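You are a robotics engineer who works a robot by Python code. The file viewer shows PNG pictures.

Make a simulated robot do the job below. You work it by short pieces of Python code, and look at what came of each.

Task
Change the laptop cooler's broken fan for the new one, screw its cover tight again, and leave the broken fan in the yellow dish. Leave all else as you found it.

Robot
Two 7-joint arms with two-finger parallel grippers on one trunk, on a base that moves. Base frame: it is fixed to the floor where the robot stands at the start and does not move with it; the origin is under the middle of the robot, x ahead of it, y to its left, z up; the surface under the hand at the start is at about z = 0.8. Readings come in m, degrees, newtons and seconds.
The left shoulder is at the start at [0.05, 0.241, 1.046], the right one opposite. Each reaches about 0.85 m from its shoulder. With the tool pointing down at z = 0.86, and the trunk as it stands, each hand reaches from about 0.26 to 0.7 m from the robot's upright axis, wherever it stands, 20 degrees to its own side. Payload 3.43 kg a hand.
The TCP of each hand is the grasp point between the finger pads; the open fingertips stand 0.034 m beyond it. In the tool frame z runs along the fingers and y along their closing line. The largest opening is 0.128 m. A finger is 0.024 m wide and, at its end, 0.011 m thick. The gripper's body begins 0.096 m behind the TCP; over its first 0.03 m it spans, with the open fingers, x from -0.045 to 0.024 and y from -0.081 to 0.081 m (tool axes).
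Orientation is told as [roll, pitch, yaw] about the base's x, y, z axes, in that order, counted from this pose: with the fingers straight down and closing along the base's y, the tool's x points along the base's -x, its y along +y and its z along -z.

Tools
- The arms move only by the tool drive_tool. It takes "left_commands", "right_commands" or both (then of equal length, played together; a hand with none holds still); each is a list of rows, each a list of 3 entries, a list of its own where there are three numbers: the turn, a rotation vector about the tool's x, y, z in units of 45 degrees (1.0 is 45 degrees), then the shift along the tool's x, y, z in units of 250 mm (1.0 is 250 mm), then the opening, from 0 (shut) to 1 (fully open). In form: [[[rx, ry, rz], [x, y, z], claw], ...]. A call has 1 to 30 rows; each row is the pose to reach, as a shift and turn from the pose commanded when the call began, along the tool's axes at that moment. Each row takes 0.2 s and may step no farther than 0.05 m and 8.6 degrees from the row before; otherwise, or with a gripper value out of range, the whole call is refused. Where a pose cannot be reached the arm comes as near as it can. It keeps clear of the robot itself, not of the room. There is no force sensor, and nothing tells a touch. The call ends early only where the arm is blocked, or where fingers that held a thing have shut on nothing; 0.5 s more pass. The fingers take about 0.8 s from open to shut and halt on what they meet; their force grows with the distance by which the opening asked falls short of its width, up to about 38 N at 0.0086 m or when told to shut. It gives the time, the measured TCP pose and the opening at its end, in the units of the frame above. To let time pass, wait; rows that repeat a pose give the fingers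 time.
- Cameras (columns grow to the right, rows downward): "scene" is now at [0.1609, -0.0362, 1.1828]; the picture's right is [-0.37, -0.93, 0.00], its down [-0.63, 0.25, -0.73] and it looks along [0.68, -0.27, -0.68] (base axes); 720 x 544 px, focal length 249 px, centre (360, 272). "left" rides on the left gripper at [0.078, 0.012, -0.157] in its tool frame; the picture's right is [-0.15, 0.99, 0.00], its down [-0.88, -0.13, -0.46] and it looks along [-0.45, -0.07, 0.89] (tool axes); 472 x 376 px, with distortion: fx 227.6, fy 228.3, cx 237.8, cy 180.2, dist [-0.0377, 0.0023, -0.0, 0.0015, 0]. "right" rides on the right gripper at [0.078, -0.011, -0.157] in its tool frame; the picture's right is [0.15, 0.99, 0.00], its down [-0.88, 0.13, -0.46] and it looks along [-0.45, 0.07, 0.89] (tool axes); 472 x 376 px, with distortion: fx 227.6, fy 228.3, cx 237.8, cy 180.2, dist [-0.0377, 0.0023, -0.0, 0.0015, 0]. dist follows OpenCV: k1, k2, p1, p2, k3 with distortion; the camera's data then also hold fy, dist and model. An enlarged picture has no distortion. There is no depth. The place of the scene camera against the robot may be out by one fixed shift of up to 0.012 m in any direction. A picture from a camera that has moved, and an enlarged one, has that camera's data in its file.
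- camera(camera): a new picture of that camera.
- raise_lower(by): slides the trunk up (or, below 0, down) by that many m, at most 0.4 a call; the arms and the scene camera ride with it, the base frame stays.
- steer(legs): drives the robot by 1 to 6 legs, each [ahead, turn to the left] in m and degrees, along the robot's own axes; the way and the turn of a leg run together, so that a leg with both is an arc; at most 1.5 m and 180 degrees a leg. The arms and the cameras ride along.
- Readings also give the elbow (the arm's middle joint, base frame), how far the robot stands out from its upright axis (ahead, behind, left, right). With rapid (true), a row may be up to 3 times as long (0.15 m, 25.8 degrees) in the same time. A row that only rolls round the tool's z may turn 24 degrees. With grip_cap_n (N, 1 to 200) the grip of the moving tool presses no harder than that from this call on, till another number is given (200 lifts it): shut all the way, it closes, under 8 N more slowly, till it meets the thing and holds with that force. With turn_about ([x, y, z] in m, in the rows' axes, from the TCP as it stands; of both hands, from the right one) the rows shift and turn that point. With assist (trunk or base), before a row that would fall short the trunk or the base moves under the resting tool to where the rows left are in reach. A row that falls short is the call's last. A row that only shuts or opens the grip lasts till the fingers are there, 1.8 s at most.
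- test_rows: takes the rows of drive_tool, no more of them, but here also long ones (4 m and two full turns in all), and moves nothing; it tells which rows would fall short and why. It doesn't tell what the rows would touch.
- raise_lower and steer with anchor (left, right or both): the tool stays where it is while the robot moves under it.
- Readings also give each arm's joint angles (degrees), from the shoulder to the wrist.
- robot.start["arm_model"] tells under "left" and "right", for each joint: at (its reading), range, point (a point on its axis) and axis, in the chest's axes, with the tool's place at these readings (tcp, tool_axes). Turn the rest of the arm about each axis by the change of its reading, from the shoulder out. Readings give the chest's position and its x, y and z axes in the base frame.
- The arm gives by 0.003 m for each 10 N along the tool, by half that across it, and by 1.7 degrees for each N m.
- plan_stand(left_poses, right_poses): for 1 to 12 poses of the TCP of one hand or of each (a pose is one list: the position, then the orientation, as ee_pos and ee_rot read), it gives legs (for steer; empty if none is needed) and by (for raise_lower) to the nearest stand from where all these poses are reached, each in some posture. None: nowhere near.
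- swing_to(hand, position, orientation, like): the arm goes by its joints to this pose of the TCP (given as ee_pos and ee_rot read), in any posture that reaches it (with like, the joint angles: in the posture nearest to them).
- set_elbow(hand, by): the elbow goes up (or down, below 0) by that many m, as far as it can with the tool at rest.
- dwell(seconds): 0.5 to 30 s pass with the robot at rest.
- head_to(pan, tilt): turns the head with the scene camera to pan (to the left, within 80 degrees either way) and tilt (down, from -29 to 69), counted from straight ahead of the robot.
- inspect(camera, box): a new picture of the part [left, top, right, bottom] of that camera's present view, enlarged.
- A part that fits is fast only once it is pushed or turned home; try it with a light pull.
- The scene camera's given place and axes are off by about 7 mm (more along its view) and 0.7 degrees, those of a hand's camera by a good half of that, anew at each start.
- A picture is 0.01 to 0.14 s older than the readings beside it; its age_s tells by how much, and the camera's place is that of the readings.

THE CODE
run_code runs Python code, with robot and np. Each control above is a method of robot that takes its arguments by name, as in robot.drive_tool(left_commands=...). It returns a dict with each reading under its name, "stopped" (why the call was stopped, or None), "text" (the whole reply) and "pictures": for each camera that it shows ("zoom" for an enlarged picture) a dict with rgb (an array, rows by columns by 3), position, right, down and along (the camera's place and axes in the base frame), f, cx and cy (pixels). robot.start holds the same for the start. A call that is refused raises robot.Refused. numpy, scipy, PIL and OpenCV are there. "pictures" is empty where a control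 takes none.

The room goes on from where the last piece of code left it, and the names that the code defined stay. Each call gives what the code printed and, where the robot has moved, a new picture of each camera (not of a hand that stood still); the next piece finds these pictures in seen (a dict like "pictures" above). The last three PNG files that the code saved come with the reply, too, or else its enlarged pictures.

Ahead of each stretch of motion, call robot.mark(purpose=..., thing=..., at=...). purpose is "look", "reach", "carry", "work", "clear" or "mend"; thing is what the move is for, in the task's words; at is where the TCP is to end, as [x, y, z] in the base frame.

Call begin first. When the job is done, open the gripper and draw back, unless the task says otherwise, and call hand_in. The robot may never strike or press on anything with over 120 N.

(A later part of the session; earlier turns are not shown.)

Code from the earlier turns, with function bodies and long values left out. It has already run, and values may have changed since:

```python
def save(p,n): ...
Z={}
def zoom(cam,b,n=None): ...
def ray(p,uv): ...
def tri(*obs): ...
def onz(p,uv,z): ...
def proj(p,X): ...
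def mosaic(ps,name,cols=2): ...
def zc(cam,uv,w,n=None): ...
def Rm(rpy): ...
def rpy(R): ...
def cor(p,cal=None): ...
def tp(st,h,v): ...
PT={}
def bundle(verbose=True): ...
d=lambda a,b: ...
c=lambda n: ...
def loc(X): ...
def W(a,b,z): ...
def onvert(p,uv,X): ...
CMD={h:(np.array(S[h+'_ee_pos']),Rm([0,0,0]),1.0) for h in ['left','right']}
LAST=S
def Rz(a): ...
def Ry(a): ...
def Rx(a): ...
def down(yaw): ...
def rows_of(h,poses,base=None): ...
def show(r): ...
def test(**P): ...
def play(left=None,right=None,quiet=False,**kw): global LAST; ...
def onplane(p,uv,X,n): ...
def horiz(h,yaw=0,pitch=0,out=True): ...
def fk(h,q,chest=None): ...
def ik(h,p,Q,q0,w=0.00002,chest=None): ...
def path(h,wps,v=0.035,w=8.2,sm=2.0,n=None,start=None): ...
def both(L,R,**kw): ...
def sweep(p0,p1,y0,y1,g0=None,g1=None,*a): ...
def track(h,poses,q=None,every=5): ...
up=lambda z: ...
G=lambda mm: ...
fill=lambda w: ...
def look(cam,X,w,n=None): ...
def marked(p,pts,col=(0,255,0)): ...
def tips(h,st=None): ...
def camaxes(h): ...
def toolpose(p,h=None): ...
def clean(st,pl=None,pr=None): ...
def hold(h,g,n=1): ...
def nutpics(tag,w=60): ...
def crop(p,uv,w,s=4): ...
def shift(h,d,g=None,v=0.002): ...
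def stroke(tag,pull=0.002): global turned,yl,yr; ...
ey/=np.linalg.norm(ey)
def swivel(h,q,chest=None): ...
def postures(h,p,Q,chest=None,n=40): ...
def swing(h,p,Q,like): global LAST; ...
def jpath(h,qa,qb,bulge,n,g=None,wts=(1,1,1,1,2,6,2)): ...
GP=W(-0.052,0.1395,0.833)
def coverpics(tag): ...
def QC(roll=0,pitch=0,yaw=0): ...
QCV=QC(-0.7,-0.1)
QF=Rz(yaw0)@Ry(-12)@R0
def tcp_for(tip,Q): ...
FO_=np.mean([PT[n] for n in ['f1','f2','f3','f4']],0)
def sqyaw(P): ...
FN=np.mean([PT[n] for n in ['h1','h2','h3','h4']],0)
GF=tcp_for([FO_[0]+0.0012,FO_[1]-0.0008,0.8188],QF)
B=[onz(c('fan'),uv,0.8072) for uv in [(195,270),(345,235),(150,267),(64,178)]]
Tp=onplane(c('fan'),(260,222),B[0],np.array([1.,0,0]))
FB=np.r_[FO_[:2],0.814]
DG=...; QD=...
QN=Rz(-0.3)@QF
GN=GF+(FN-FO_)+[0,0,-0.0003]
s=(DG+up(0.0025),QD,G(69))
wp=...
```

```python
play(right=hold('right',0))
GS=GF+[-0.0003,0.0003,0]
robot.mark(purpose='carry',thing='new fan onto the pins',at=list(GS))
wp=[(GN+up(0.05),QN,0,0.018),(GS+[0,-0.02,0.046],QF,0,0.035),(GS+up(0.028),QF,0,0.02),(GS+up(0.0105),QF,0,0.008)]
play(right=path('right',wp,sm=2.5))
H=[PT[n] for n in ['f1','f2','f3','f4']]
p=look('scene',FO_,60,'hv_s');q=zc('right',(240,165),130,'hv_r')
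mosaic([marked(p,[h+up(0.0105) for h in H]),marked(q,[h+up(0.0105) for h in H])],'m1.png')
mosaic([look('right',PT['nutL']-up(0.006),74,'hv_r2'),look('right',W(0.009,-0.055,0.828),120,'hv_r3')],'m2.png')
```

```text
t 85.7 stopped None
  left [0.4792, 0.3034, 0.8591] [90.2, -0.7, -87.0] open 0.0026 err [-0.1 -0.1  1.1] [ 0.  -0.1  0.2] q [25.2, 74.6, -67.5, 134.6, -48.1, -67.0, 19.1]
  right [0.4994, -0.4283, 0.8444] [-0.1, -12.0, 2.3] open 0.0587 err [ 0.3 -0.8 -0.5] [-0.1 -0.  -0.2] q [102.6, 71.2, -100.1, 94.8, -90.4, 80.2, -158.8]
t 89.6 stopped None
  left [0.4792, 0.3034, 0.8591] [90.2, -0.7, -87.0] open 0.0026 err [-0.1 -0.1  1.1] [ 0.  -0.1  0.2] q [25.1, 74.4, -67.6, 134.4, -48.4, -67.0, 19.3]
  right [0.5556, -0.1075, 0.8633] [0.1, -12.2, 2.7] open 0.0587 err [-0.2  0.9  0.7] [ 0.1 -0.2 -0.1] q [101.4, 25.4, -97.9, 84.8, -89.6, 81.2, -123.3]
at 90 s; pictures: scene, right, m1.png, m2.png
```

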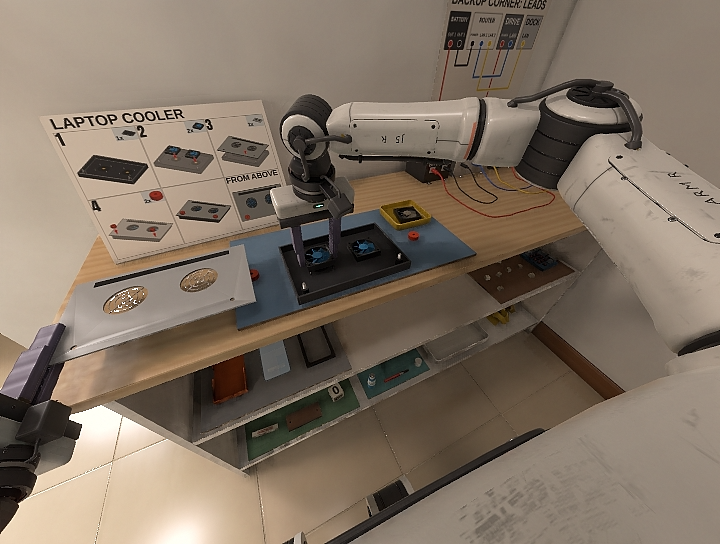

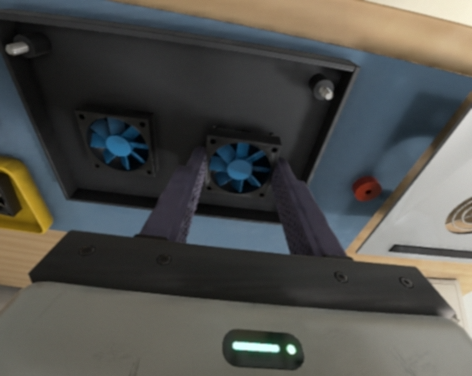

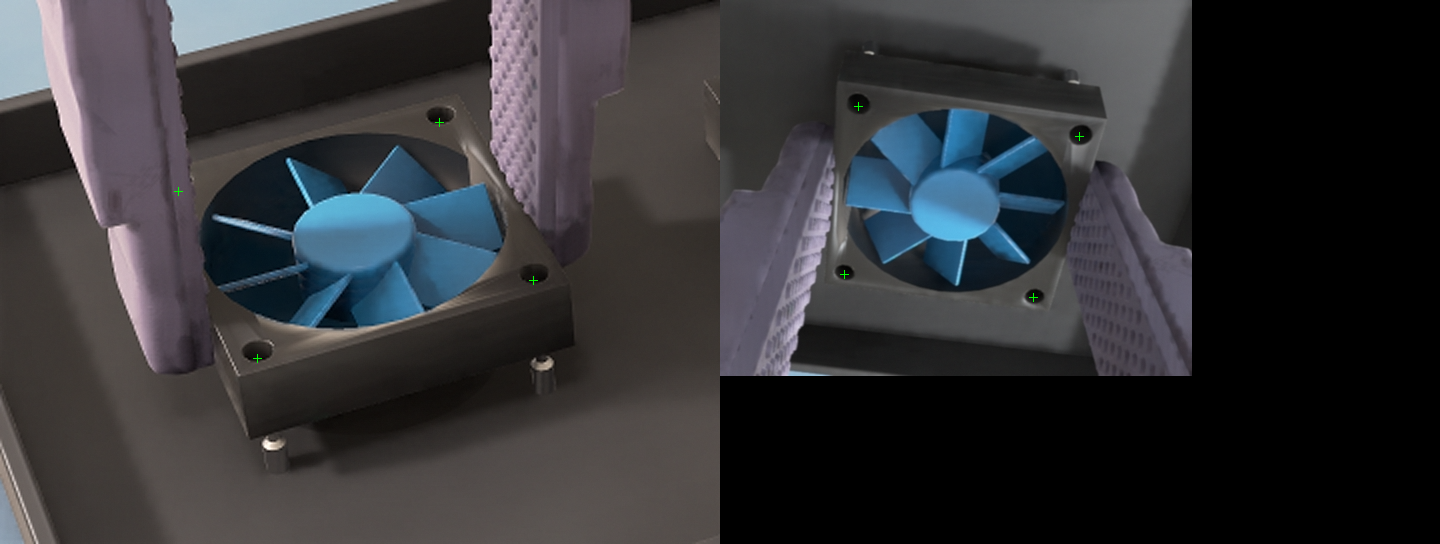

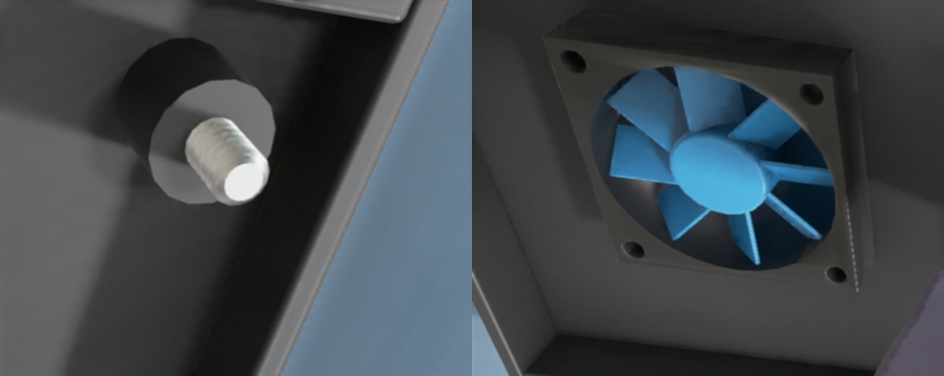

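```python
robot.mark(purpose='work',thing='press the new fan onto its pins',at=list(GS))
GS=GS+[0.0002,0,0]
play(right=path('right',[(GS-up(0.0005),QF,0,0.0025)],sm=1.5))
p=look('scene',FO_,60,'hv_s');q=zc('right',(240,165),130,'hv_r')
mosaic([marked(p,H),marked(q,H)],'m1.png')
```

```text
t 91.1 stopped None
  left [0.4792, 0.3034, 0.8591] [90.2, -0.7, -87.0] open 0.0026 err [-0.1 -0.1  1.1] [ 0.  -0.1  0.2] q [25.1, 74.4, -67.6, 134.4, -48.4, -67.0, 19.3]
  right [0.5562, -0.1087, 0.8515] [0.1, -12.1, 2.7] open 0.0587 err [ 0.2 -0.3 -0.1] [ 0.1 -0.1 -0.1] q [100.4, 25.4, -98.4, 85.1, -90.5, 80.2, -122.9]
at 91 s; pictures: scene, right, m1.png
```

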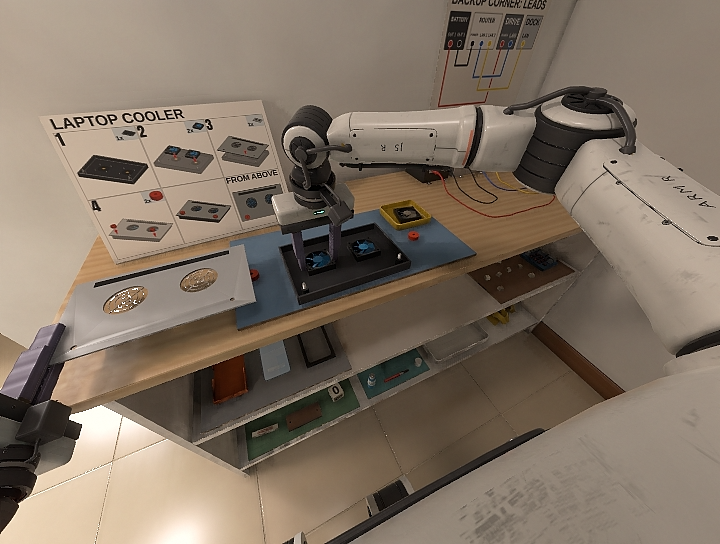

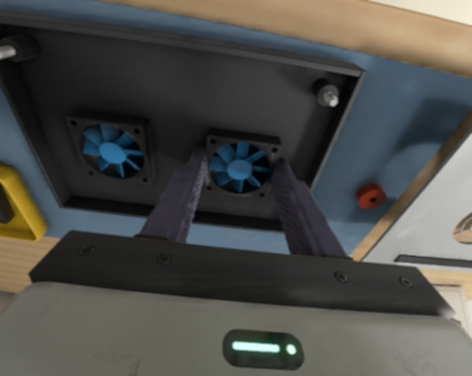

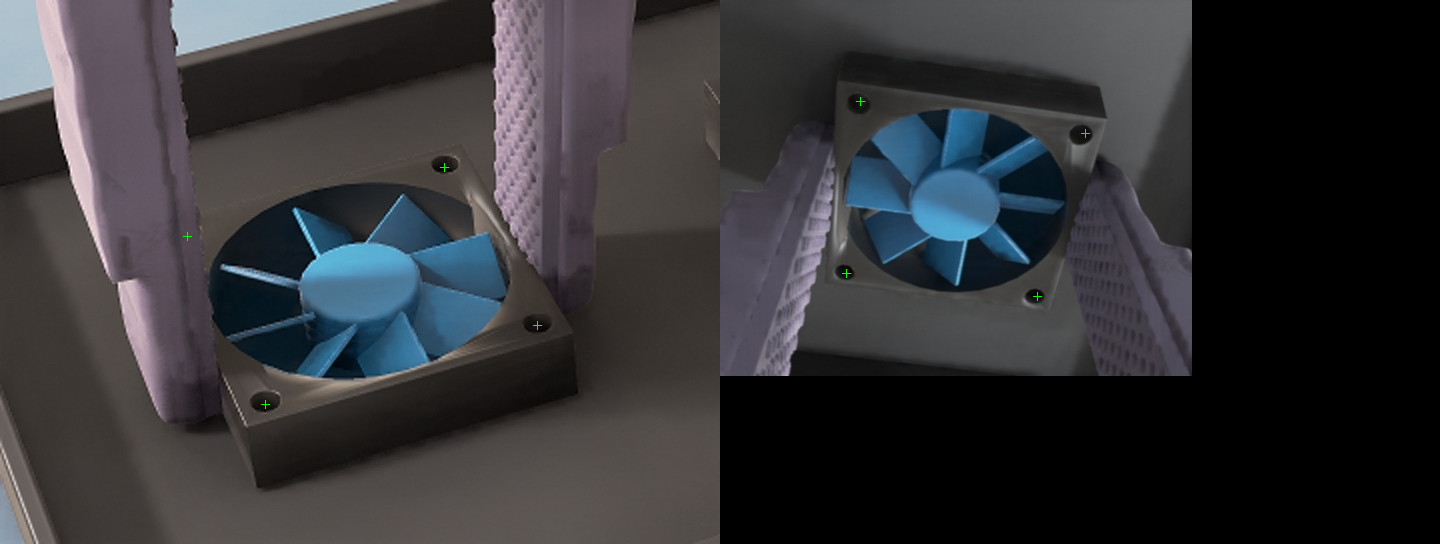

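```python
play(right=path('right',[(GS-up(0.005),QF,0,0.002)],sm=1))
p2=look('scene',FO_+[-0.02,0,0],110,'hv_s2');q=zc('right',(240,165),130,'hv_r')
mosaic([marked(p2,H),marked(Z['seat_s'],H),q,Z['seat_r']],'m1.png')
```

```text
t 92.0 stopped None
  left [0.4789, 0.3035, 0.8593] [90.2, -0.7, -86.9] open 0.0026 err [-0.4 -0.   1.3] [ 0.  -0.1  0.3] q [25.1, 74.4, -67.6, 134.3, -48.4, -67.0, 19.3]
  right [0.5568, -0.1074, 0.8507] [-0.2, -12.1, 2.8] open 0.0587 err [0.8 1.  3.6] [-0.2 -0.1 -0. ] q [100.3, 25.2, -98.5, 84.9, -90.6, 80.3, -122.9]
at 92 s; pictures: scene, m1.png
```

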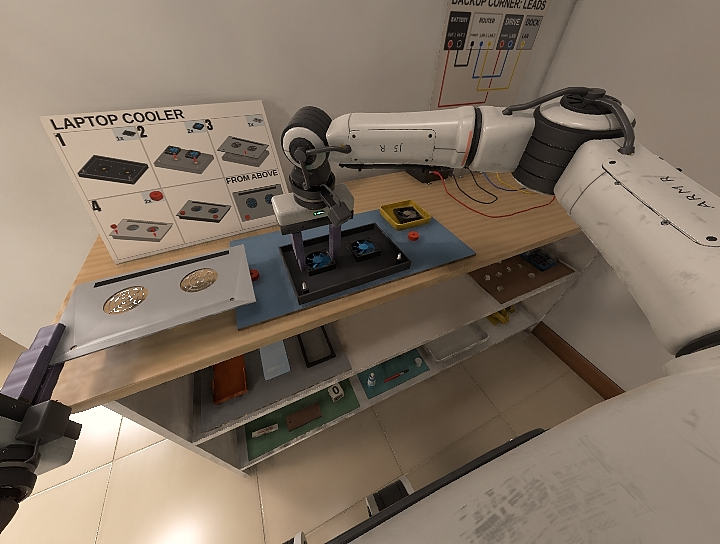

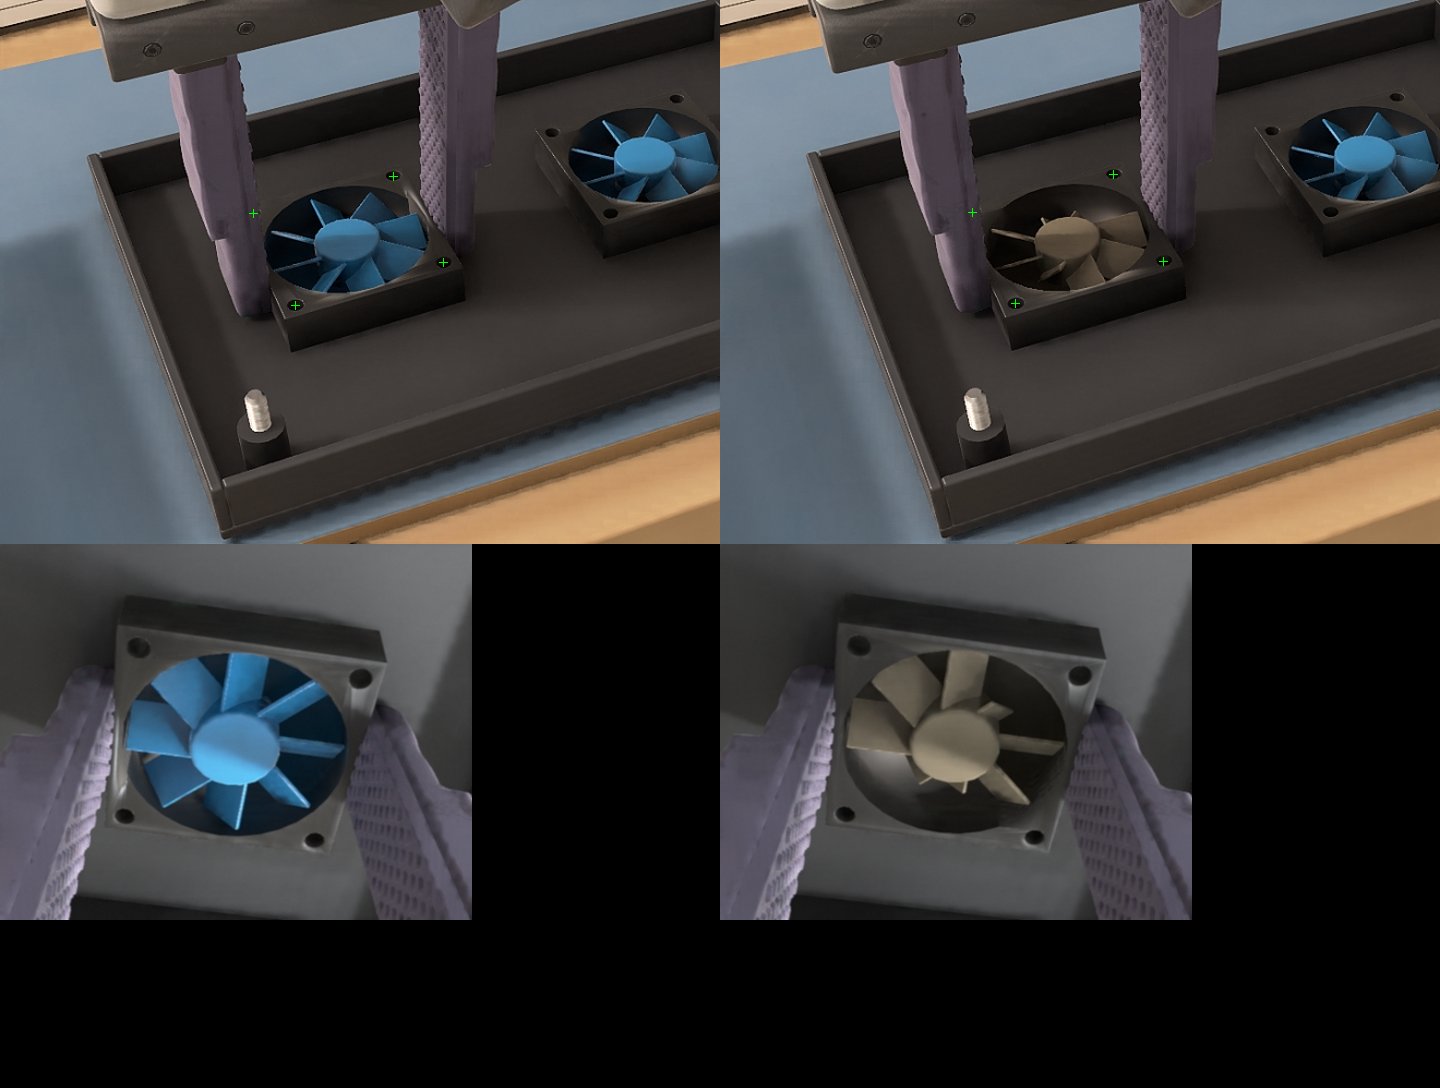

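```python
RH=np.array([0.565,-0.335,0.95]);QR=down(0)
robot.mark(purpose='clear',thing='new fan',at=list(RH))
play(right=[(GS-up(0.001),QF,0),(GS-up(0.001),QF,G(76))],quiet=True)
Rr=path('right',[(GS+up(0.05),QF,G(76),0.02),(RH,QR,G(44),0.035)],sm=2.5)
HV=GP+up(0.0185)
L=path('left',[(GP+[0,0.03,0.034],QCV,0,0.026),(GP+up(0.027),None,0,0.012),(HV,None,0,0.005)],sm=3)
L=[CMD['left']]*4+L
print(len(L),len(Rr))
if 'every row' in test(left=L,right=Rr+[Rr[-1]]*(len(L)-len(Rr)))['text']:
    robot.mark(purpose='carry',thing='cover back onto its studs',at=list(GP))
    play(left=L,right=Rr)
    def holepics(tag):
        SL=PT['nutL']-up(0.004);SR=PT['nutR']-up(0.004)
        mosaic([look('scene',SL,60,tag+'sl'),look('scene',SR,60,tag+'sr')],'m1.png')
        mosaic([look('right',SL,74,tag+'rl'),look('right',SR,74,tag+'rr'),zc('left',(240,190),160,tag+'l')],'m2.png',3)
    holepics('c0')
```

```text
23 12
every row is in reach
t 97.6 stopped None
  left [0.4988, -0.0276, 0.8518] [90.1, -0.7, -87.4] open 0.0026 err [-0.5 -1.1  0.3] [-0.   0.  -0.2] q [36.1, 6.5, -79.5, 105.5, -52.2, -89.6, -12.7]
  right [0.5645, -0.3348, 0.95] [0.0, 0.0, 0.0] open 0.0451 err [-0.5  0.2  0. ] [ 0. -0.  0.] q [108.8, 40.6, -96.9, 62.6, -79.8, 101.4, -157.8]
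at 98 s; pictures: scene, right, left, m1.png, m2.png
```

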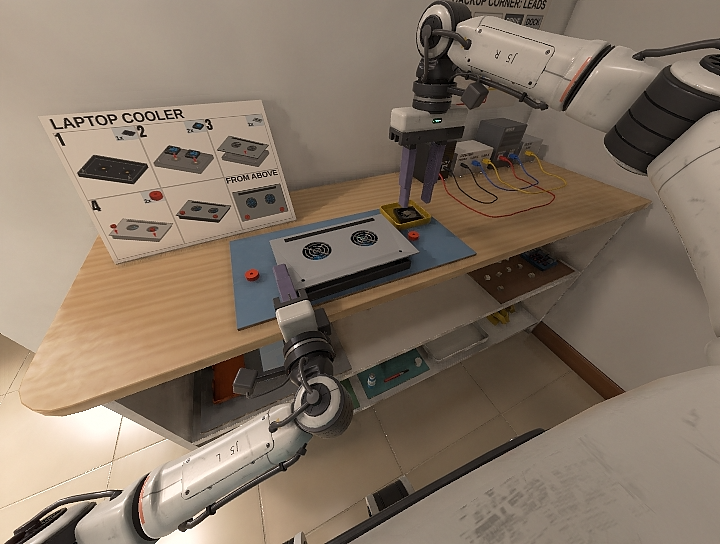

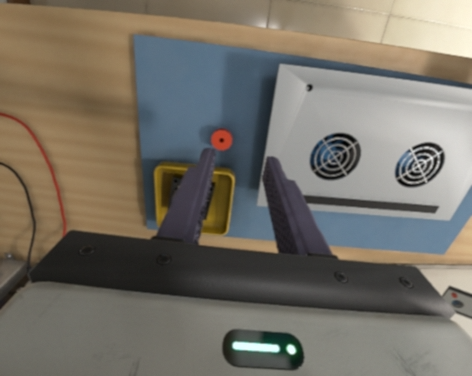

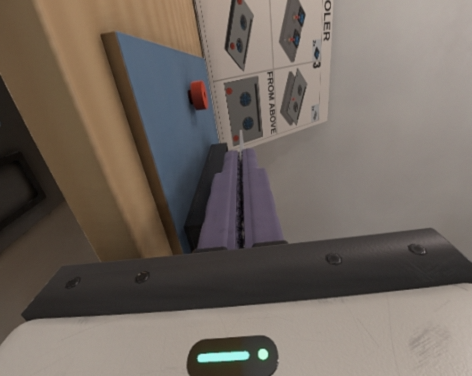

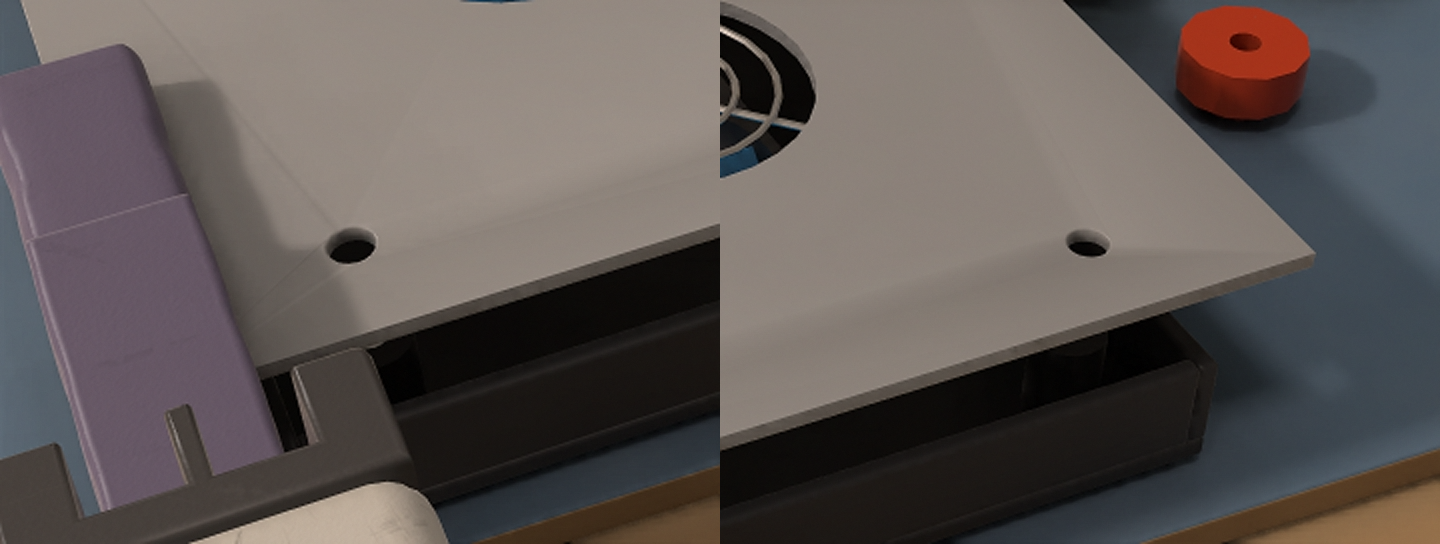

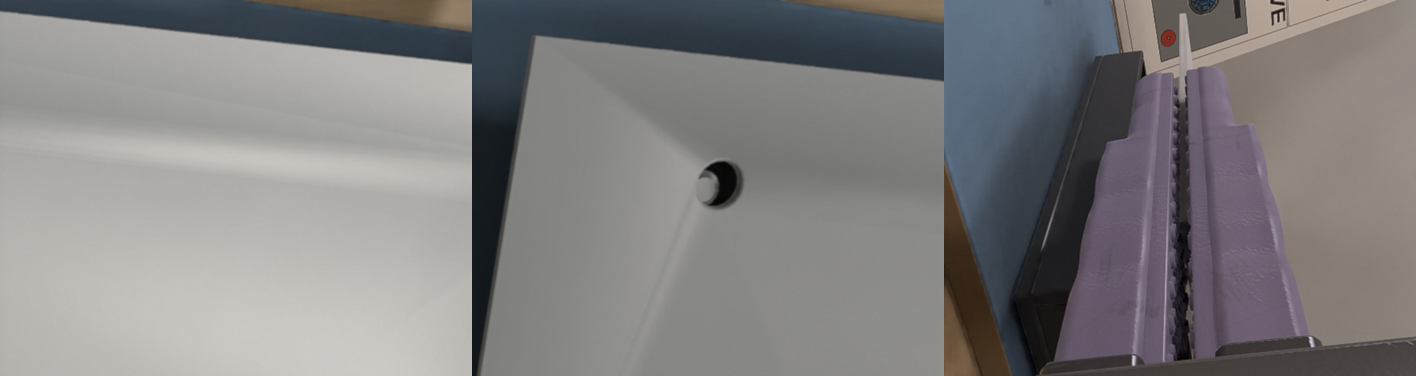

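```python
SR=PT['sR'];SL=onz(c('stL'),(343,233),SR[2]);print('studs',SL,SR,onz(c('pins0'),(925-720,463),SR[2]),onz(c('b1sl'),(357.5,243),SR[2]),onz(c('b1sr'),(1089-720,250),SR[2]),onz(c('stR'),(371,241.5),SR[2]))
sr=onz(c('c0rr'),(706-472,187.5),SR[2]);print('stud R in this view',sr)
q=c('c0rr');q['position']=q['position']+SR-sr
X,e=tri((q,(720.5-472,184)),(c('c0sr'),(1088-720,242.5)));print('hole R',X,e,(X-SR)*1000)
for z in [0.851,0.852,0.853]: print(z,'hole L',(onz(c('c0sl'),(351.5,245),z)-SL)*1000,'hole R',(onz(q,(720.5-472,184),z)-SR)*1000,(onz(c('c0sr'),(368,242.5),z)-SR)*1000)
print('b1 hole L height',onvert(c('b1sl'),(361,262),SL),'b0',onvert(c('b0sl'),(366,282),SL))
```

```text
studs [ 0.4863 -0.0616  0.8447] [ 0.4963 -0.2712  0.8447] [ 0.4864 -0.0618  0.8447] [ 0.4864 -0.0616  0.8447] [ 0.4966 -0.271   0.8447] [ 0.4964 -0.2711  0.8447]
stud R in this view [ 0.4968 -0.2712  0.8447]
hole R [ 0.4951 -0.2714  0.8529] [0. 0.] [-1.1627 -0.2121  8.2488]
0.851 hole L [ 1.3995 -0.3749  6.3428] hole R [-1.1293  0.3469  6.3428] [ 0.8935 -1.5579  6.3428]
0.852 hole L [ 0.3736 -0.2933  7.3428] hole R [-1.1649  0.034   7.3428] [-0.1609 -0.8386  7.3428]
0.853 hole L [-0.6522 -0.2117  8.3428] hole R [-1.2006 -0.279   8.3428] [-1.2153 -0.1192  8.3428]
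b1 hole L height [ 0.4863 -0.0615  0.8405] b0 [ 0.4863 -0.0616  0.8359]
at 98 s; pictures: none, as the robot has not moved
```

```python
QC2=QC(-0.65,-0.1,0.2);d=np.array([0.0003,0.0002,0])
play(left=path('left',[(HV+d-up(0.003),QC2,0,0.002),(HV+d-up(0.012),QC2,0,0.0025)],sm=1.5))
holepics('c1')
```

```text
t 99.1 stopped None
  left [0.499, -0.0272, 0.8509] [90.2, -1.5, -86.9] open 0.0026 err [-0.6 -0.9 11.4] [-0.8 -0.1  0.1] q [35.6, 6.0, -79.2, 104.6, -52.8, -89.5, -11.7]
  right [0.5648, -0.3343, 0.9495] [0.0, 0.0, 0.0] open 0.0451 err [-0.2  0.7 -0.5] [ 0. -0.  0.] q [108.8, 40.6, -96.9, 62.6, -79.8, 101.3, -157.8]
at 99 s; pictures: scene, m1.png, m2.png
```

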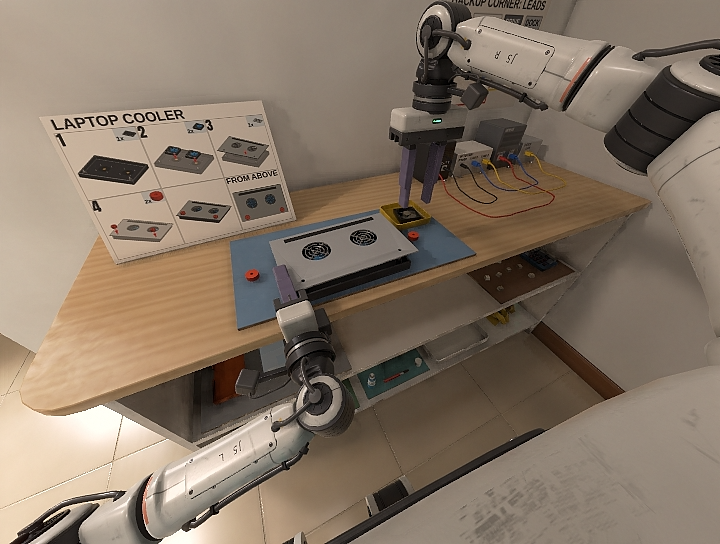

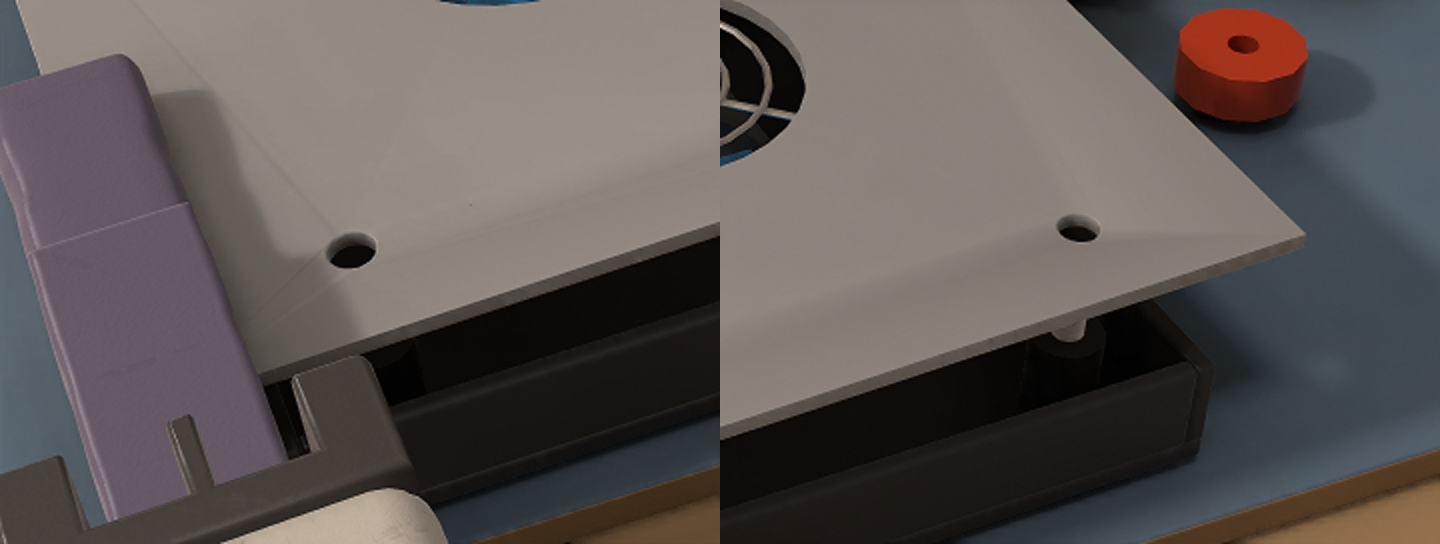

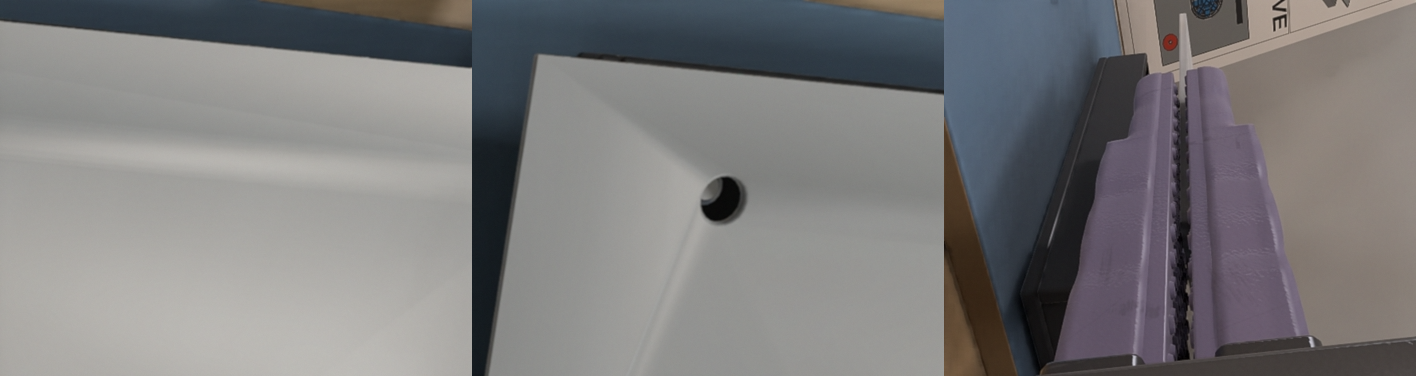

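```python
print(LAST['text'])
def bright(p,g=0.55): return (255*((p['rgb'] if isinstance(p,dict) else p)/255.)**g).astype(np.uint8)
a=look('scene',W(-0.085,0.125,0.828),40,'e0')
pts=[tp(LAST,'left',[-0.012,-0.02,-0.033]),tp(LAST,'left',[-0.012,0.02,-0.033]),W(-0.085,0.125,0.8305)]
b=Z['b0sl']
mosaic([bright(marked(a,pts)),bright(crop(b,(300,440),90,3)),bright(zc('left',(215,200),110,'e1')),bright(look('right',W(-0.02,0.135,0.84),74))],'m1.png')
print(loc(np.array(LAST['left_ee_pos'])),loc(toolpose(Z['c1l'])[0]),loc(toolpose(Z['c0l'])[0]),loc(toolpose(Z['b0l'])[0]),loc(toolpose(Z['b1l'])[0]))
for n in ['b0l','b1l','c0l','c1l']: print(n,rpy(toolpose(Z[n])[1]))
```

```text
time: 99.1
left_ee_pos: [0.499, -0.0272, 0.8509]
left_ee_rot: [90.2, -1.5, -86.9]
left_opening: 0.0026
left_joint angles: [35.6, 6.0, -79.2, 104.6, -52.8, -89.5, -11.7]
left_elbow: [0.2382, 0.2534, 0.7949]
right_ee_pos: [0.5648, -0.3343, 0.9495]
right_ee_rot: [0.0, 0.0, 0.0]
right_opening: 0.0451
right_joint angles: [108.8, 40.6, -96.9, 62.6, -79.8, 101.3, -157.8]
right_elbow: [0.2861, -0.4264, 1.1261]
left joints allow a turn about the tool's z of: [220.0, -140.0]
trunk travel left (down, up): [-0.217, 0.184]
robot x, y, heading: [0.0, 0.0006, -0.2]
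stands out: [0.609, 0.28, 0.311, 0.489]
chest position: [-0.0017, 0.0002, 1.0461]
chest axes: [[1.0, 0.0, 0.0013], [0.0, 1.0, -0.0001], [-0.0013, 0.0001, 1.0]]
head pan, tilt: [-21.7, 42.8]
[-0.0523  0.1388  0.8509] [-0.0528  0.138   0.8514] [-0.0525  0.1391  0.8523] [-0.0528  0.1381  0.8357] [-0.0513  0.1382  0.84  ]
b0l [ 90.0486   0.1337 -87.2512]
b1l [ 90.0494  -0.1946 -87.1427]
c0l [ 90.1018  -0.6114 -87.4934]
c1l [ 90.1603  -1.6594 -86.8597]
at 99 s; pictures: m1.png
```

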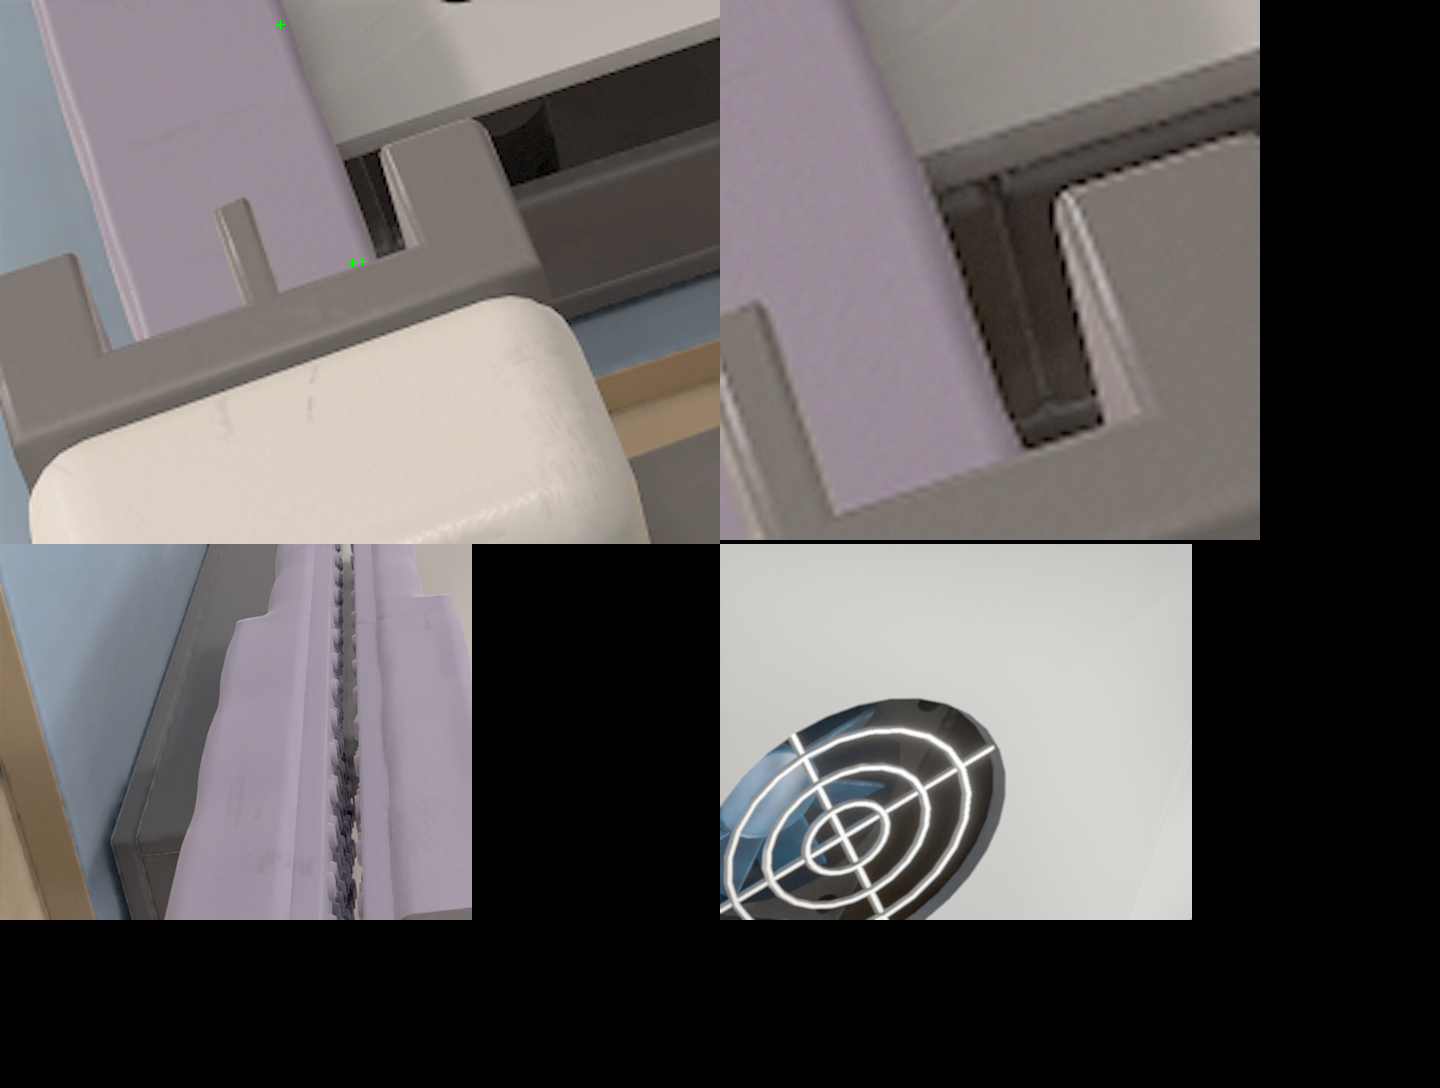

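```python
robot.mark(purpose='mend',thing='cover: finger off the housing rim',at=list(HV+ey*0.0016-up(0.0035)))
QC3=QC(-0.55,-0.1,0.15)
P=[(HV+d-up(0.006),QC2,0),(HV+d,QC3,0),(HV+d+up(0.0015)+ey*0.0007,QC3,0),(HV+d+up(0.001)+ey*0.0016,QC3,0),(HV+d-up(0.001)+ey*0.0016,QC3,0),(HV+d-up(0.0035)+ey*0.0016,QC3,0)]
play(left=P)
holepics('c2')
```

```text
t 100.8 stopped None
  left [0.4995, -0.0256, 0.8481] [90.1, -0.7, -87.1] open 0.0027 err [-0.  -0.9  0.1] [-0.1 -0.  -0. ] q [35.5, 6.5, -79.3, 105.0, -52.8, -89.6, -12.4]
  right [0.5658, -0.3346, 0.9508] [0.0, 0.0, 0.0] open 0.0451 err [0.8 0.4 0.8] [ 0. -0.  0.] q [108.8, 40.6, -96.9, 62.6, -79.8, 101.4, -157.8]
at 101 s; pictures: scene, m1.png, m2.png
```

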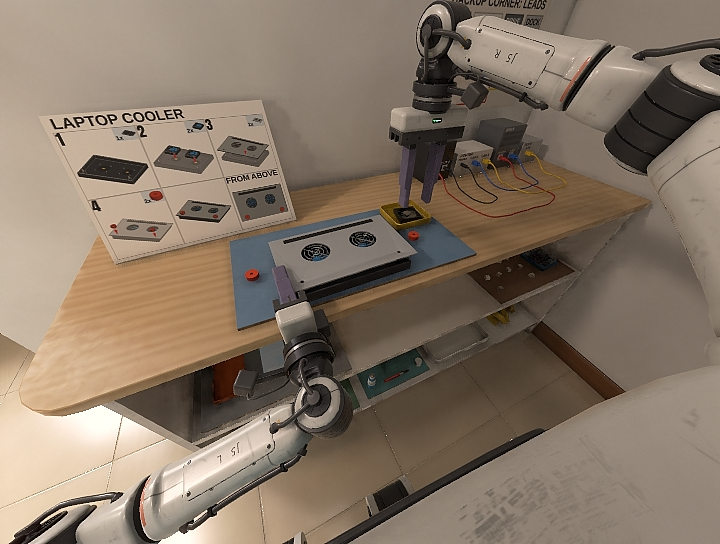

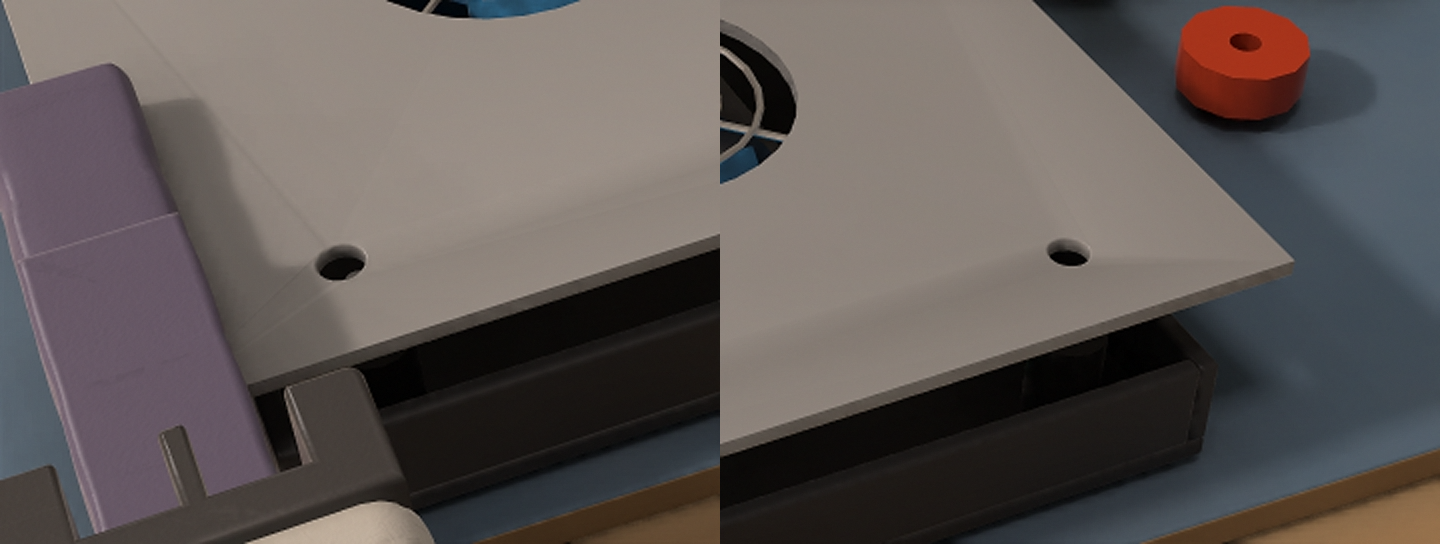

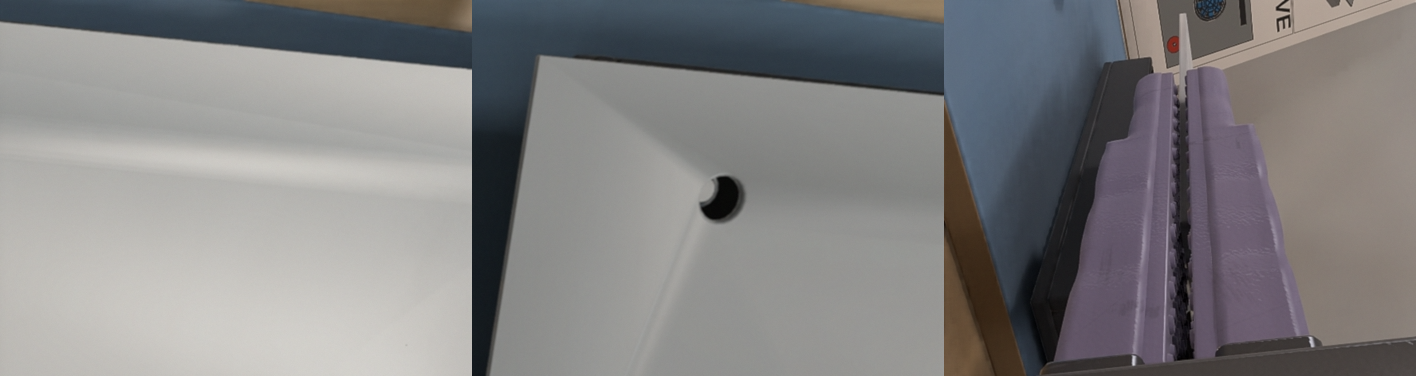

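```python
sr=onz(c('c2rr'),(705.5-472,189),SR[2]);print('stud R in this view',sr)
q=c('c2rr');q['position']=q['position']+SR-sr
X,e=tri((q,(722.5-472,198)),(c('c2sr'),(1068.5-720,251.5)));print('hole R',X,e,(X-SR)*1000)
for z in [0.848,0.849,0.850]: print(z,'hole L',(onz(c('c2sl'),(340.5,262),z)-SL)*1000)
mosaic([bright(crop(marked(Z['c2sl'],[SL]),(345,270),50,5)),bright(crop(Z['c2rr'],(245,195),50,5))],'m1.png')
```

```text
stud R in this view [ 0.4973 -0.2712  0.8447]
hole R [ 0.4972 -0.2693  0.8499] [0.0003 0.0003] [0.9609 1.8982 5.256 ]
0.848 hole L [1.6008 1.8344 3.3428]
0.849 hole L [0.5838 1.909  4.3428]
0.85 hole L [-0.4331  1.9835  5.3428]
at 101 s; pictures: m1.png
```

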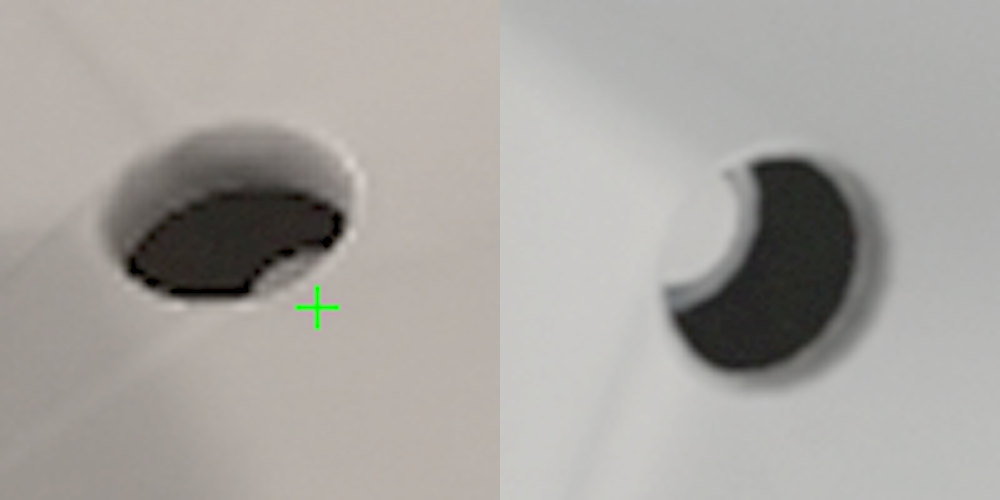

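```python
robot.mark(purpose='carry',thing='cover onto its studs',at=list(GP))
QC4=QC(-0.5,-0.1,0.07);p0=CMD['left'][0]+[-0.0006,-0.0017,0]
play(left=[(p0-up(0.0005),QC4,0),(p0-up(0.0015),QC4,0),(p0-up(0.0035),QC4,0),(p0-up(0.0055),QC4,0)])
holepics('c3')
```

```text
t 101.9 stopped None
  left [0.4984, -0.028, 0.8436] [90.2, -0.7, -87.1] open 0.0027 err [-0.5 -1.6  1.1] [-0.2 -0.1  0. ] q [35.2, 6.2, -79.7, 104.1, -53.3, -89.3, -11.7]
  right [0.5658, -0.3346, 0.9507] [0.0, 0.0, 0.0] open 0.0451 err [0.8 0.4 0.7] [ 0. -0.  0.] q [108.8, 40.6, -96.9, 62.6, -79.8, 101.4, -157.8]
at 102 s; pictures: scene, left, m1.png, m2.png
```

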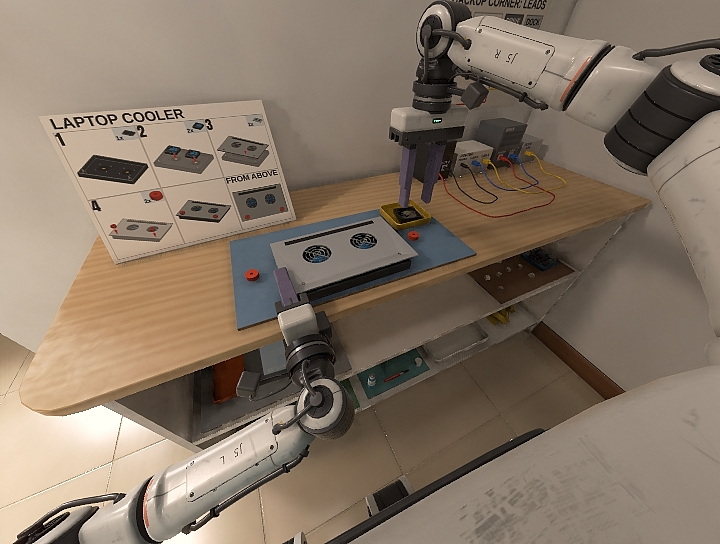

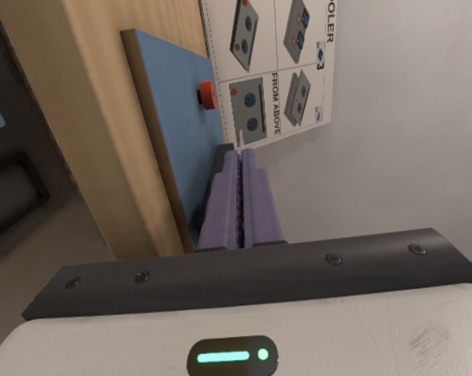

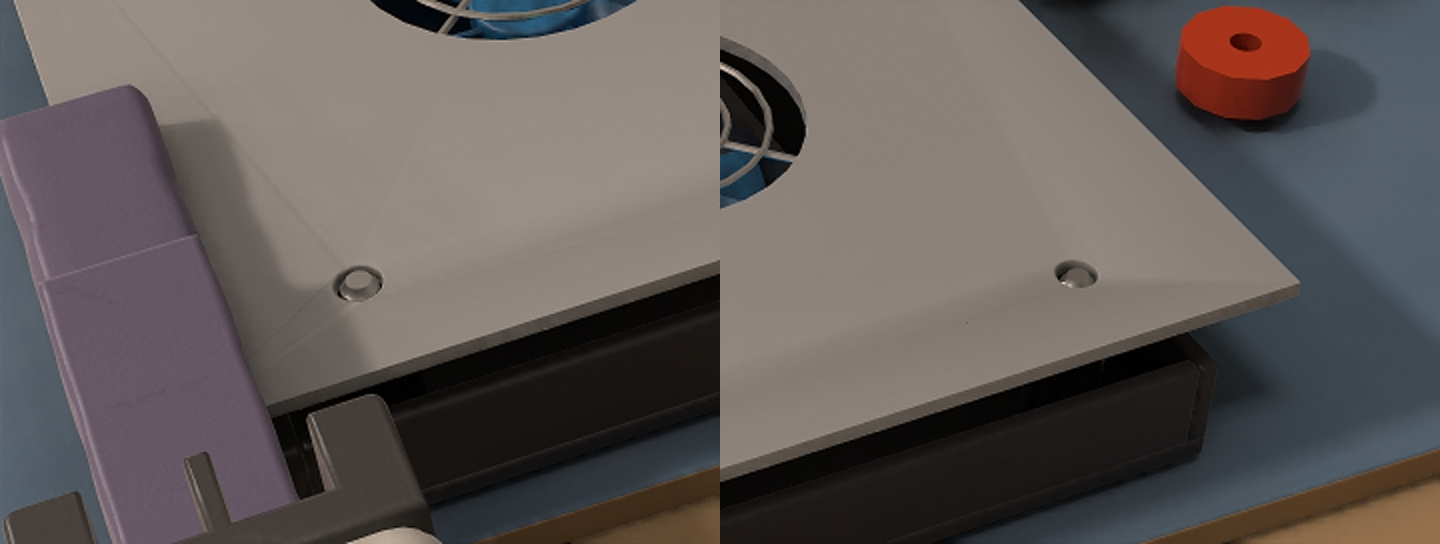

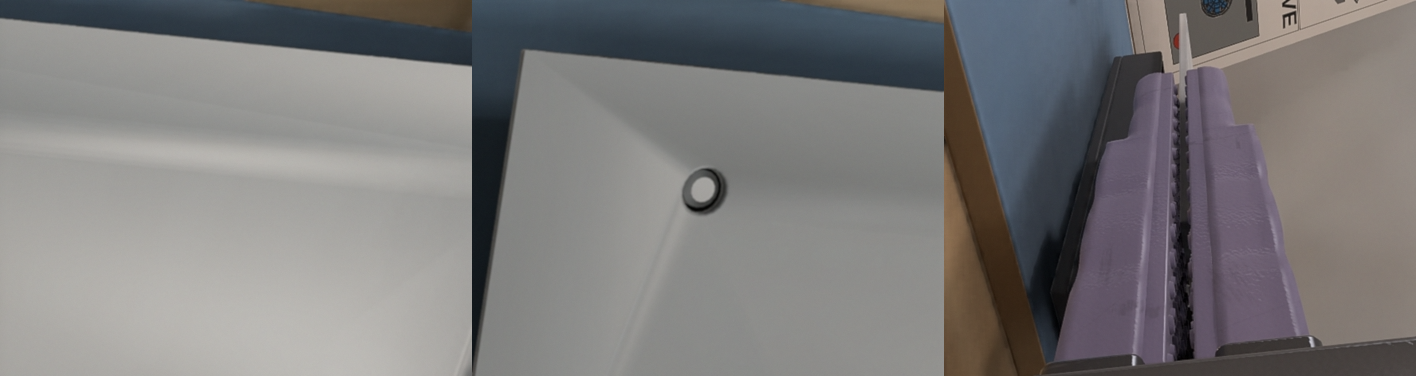

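```python
QC5=QC(0.2,0,0.05);p1=np.r_[p0[:2],0.8308]+[0,0.0002,0]
play(left=path('left',[(p1+up(0.003),QC(-0.3,-0.05,0.07),0,0.003),(p1,QC5,0,0.0015)],sm=1))
coverpics('c4')
```

```text
t 103.3 stopped None
  left [0.4997, -0.0287, 0.8327] [90.0, -0.5, -87.0] open 0.0027 err [ 0.8 -2.5  1.9] [-0.7 -0.   0.2] q [34.6, 6.4, -80.1, 102.8, -53.9, -88.7, -10.5]
  right [0.5656, -0.3346, 0.9509] [0.0, 0.0, 0.0] open 0.0451 err [0.6 0.4 0.9] [ 0. -0.  0.] q [108.8, 40.6, -96.9, 62.6, -79.8, 101.4, -157.8]
at 103 s; pictures: scene, left, m2.png, m3.png
```

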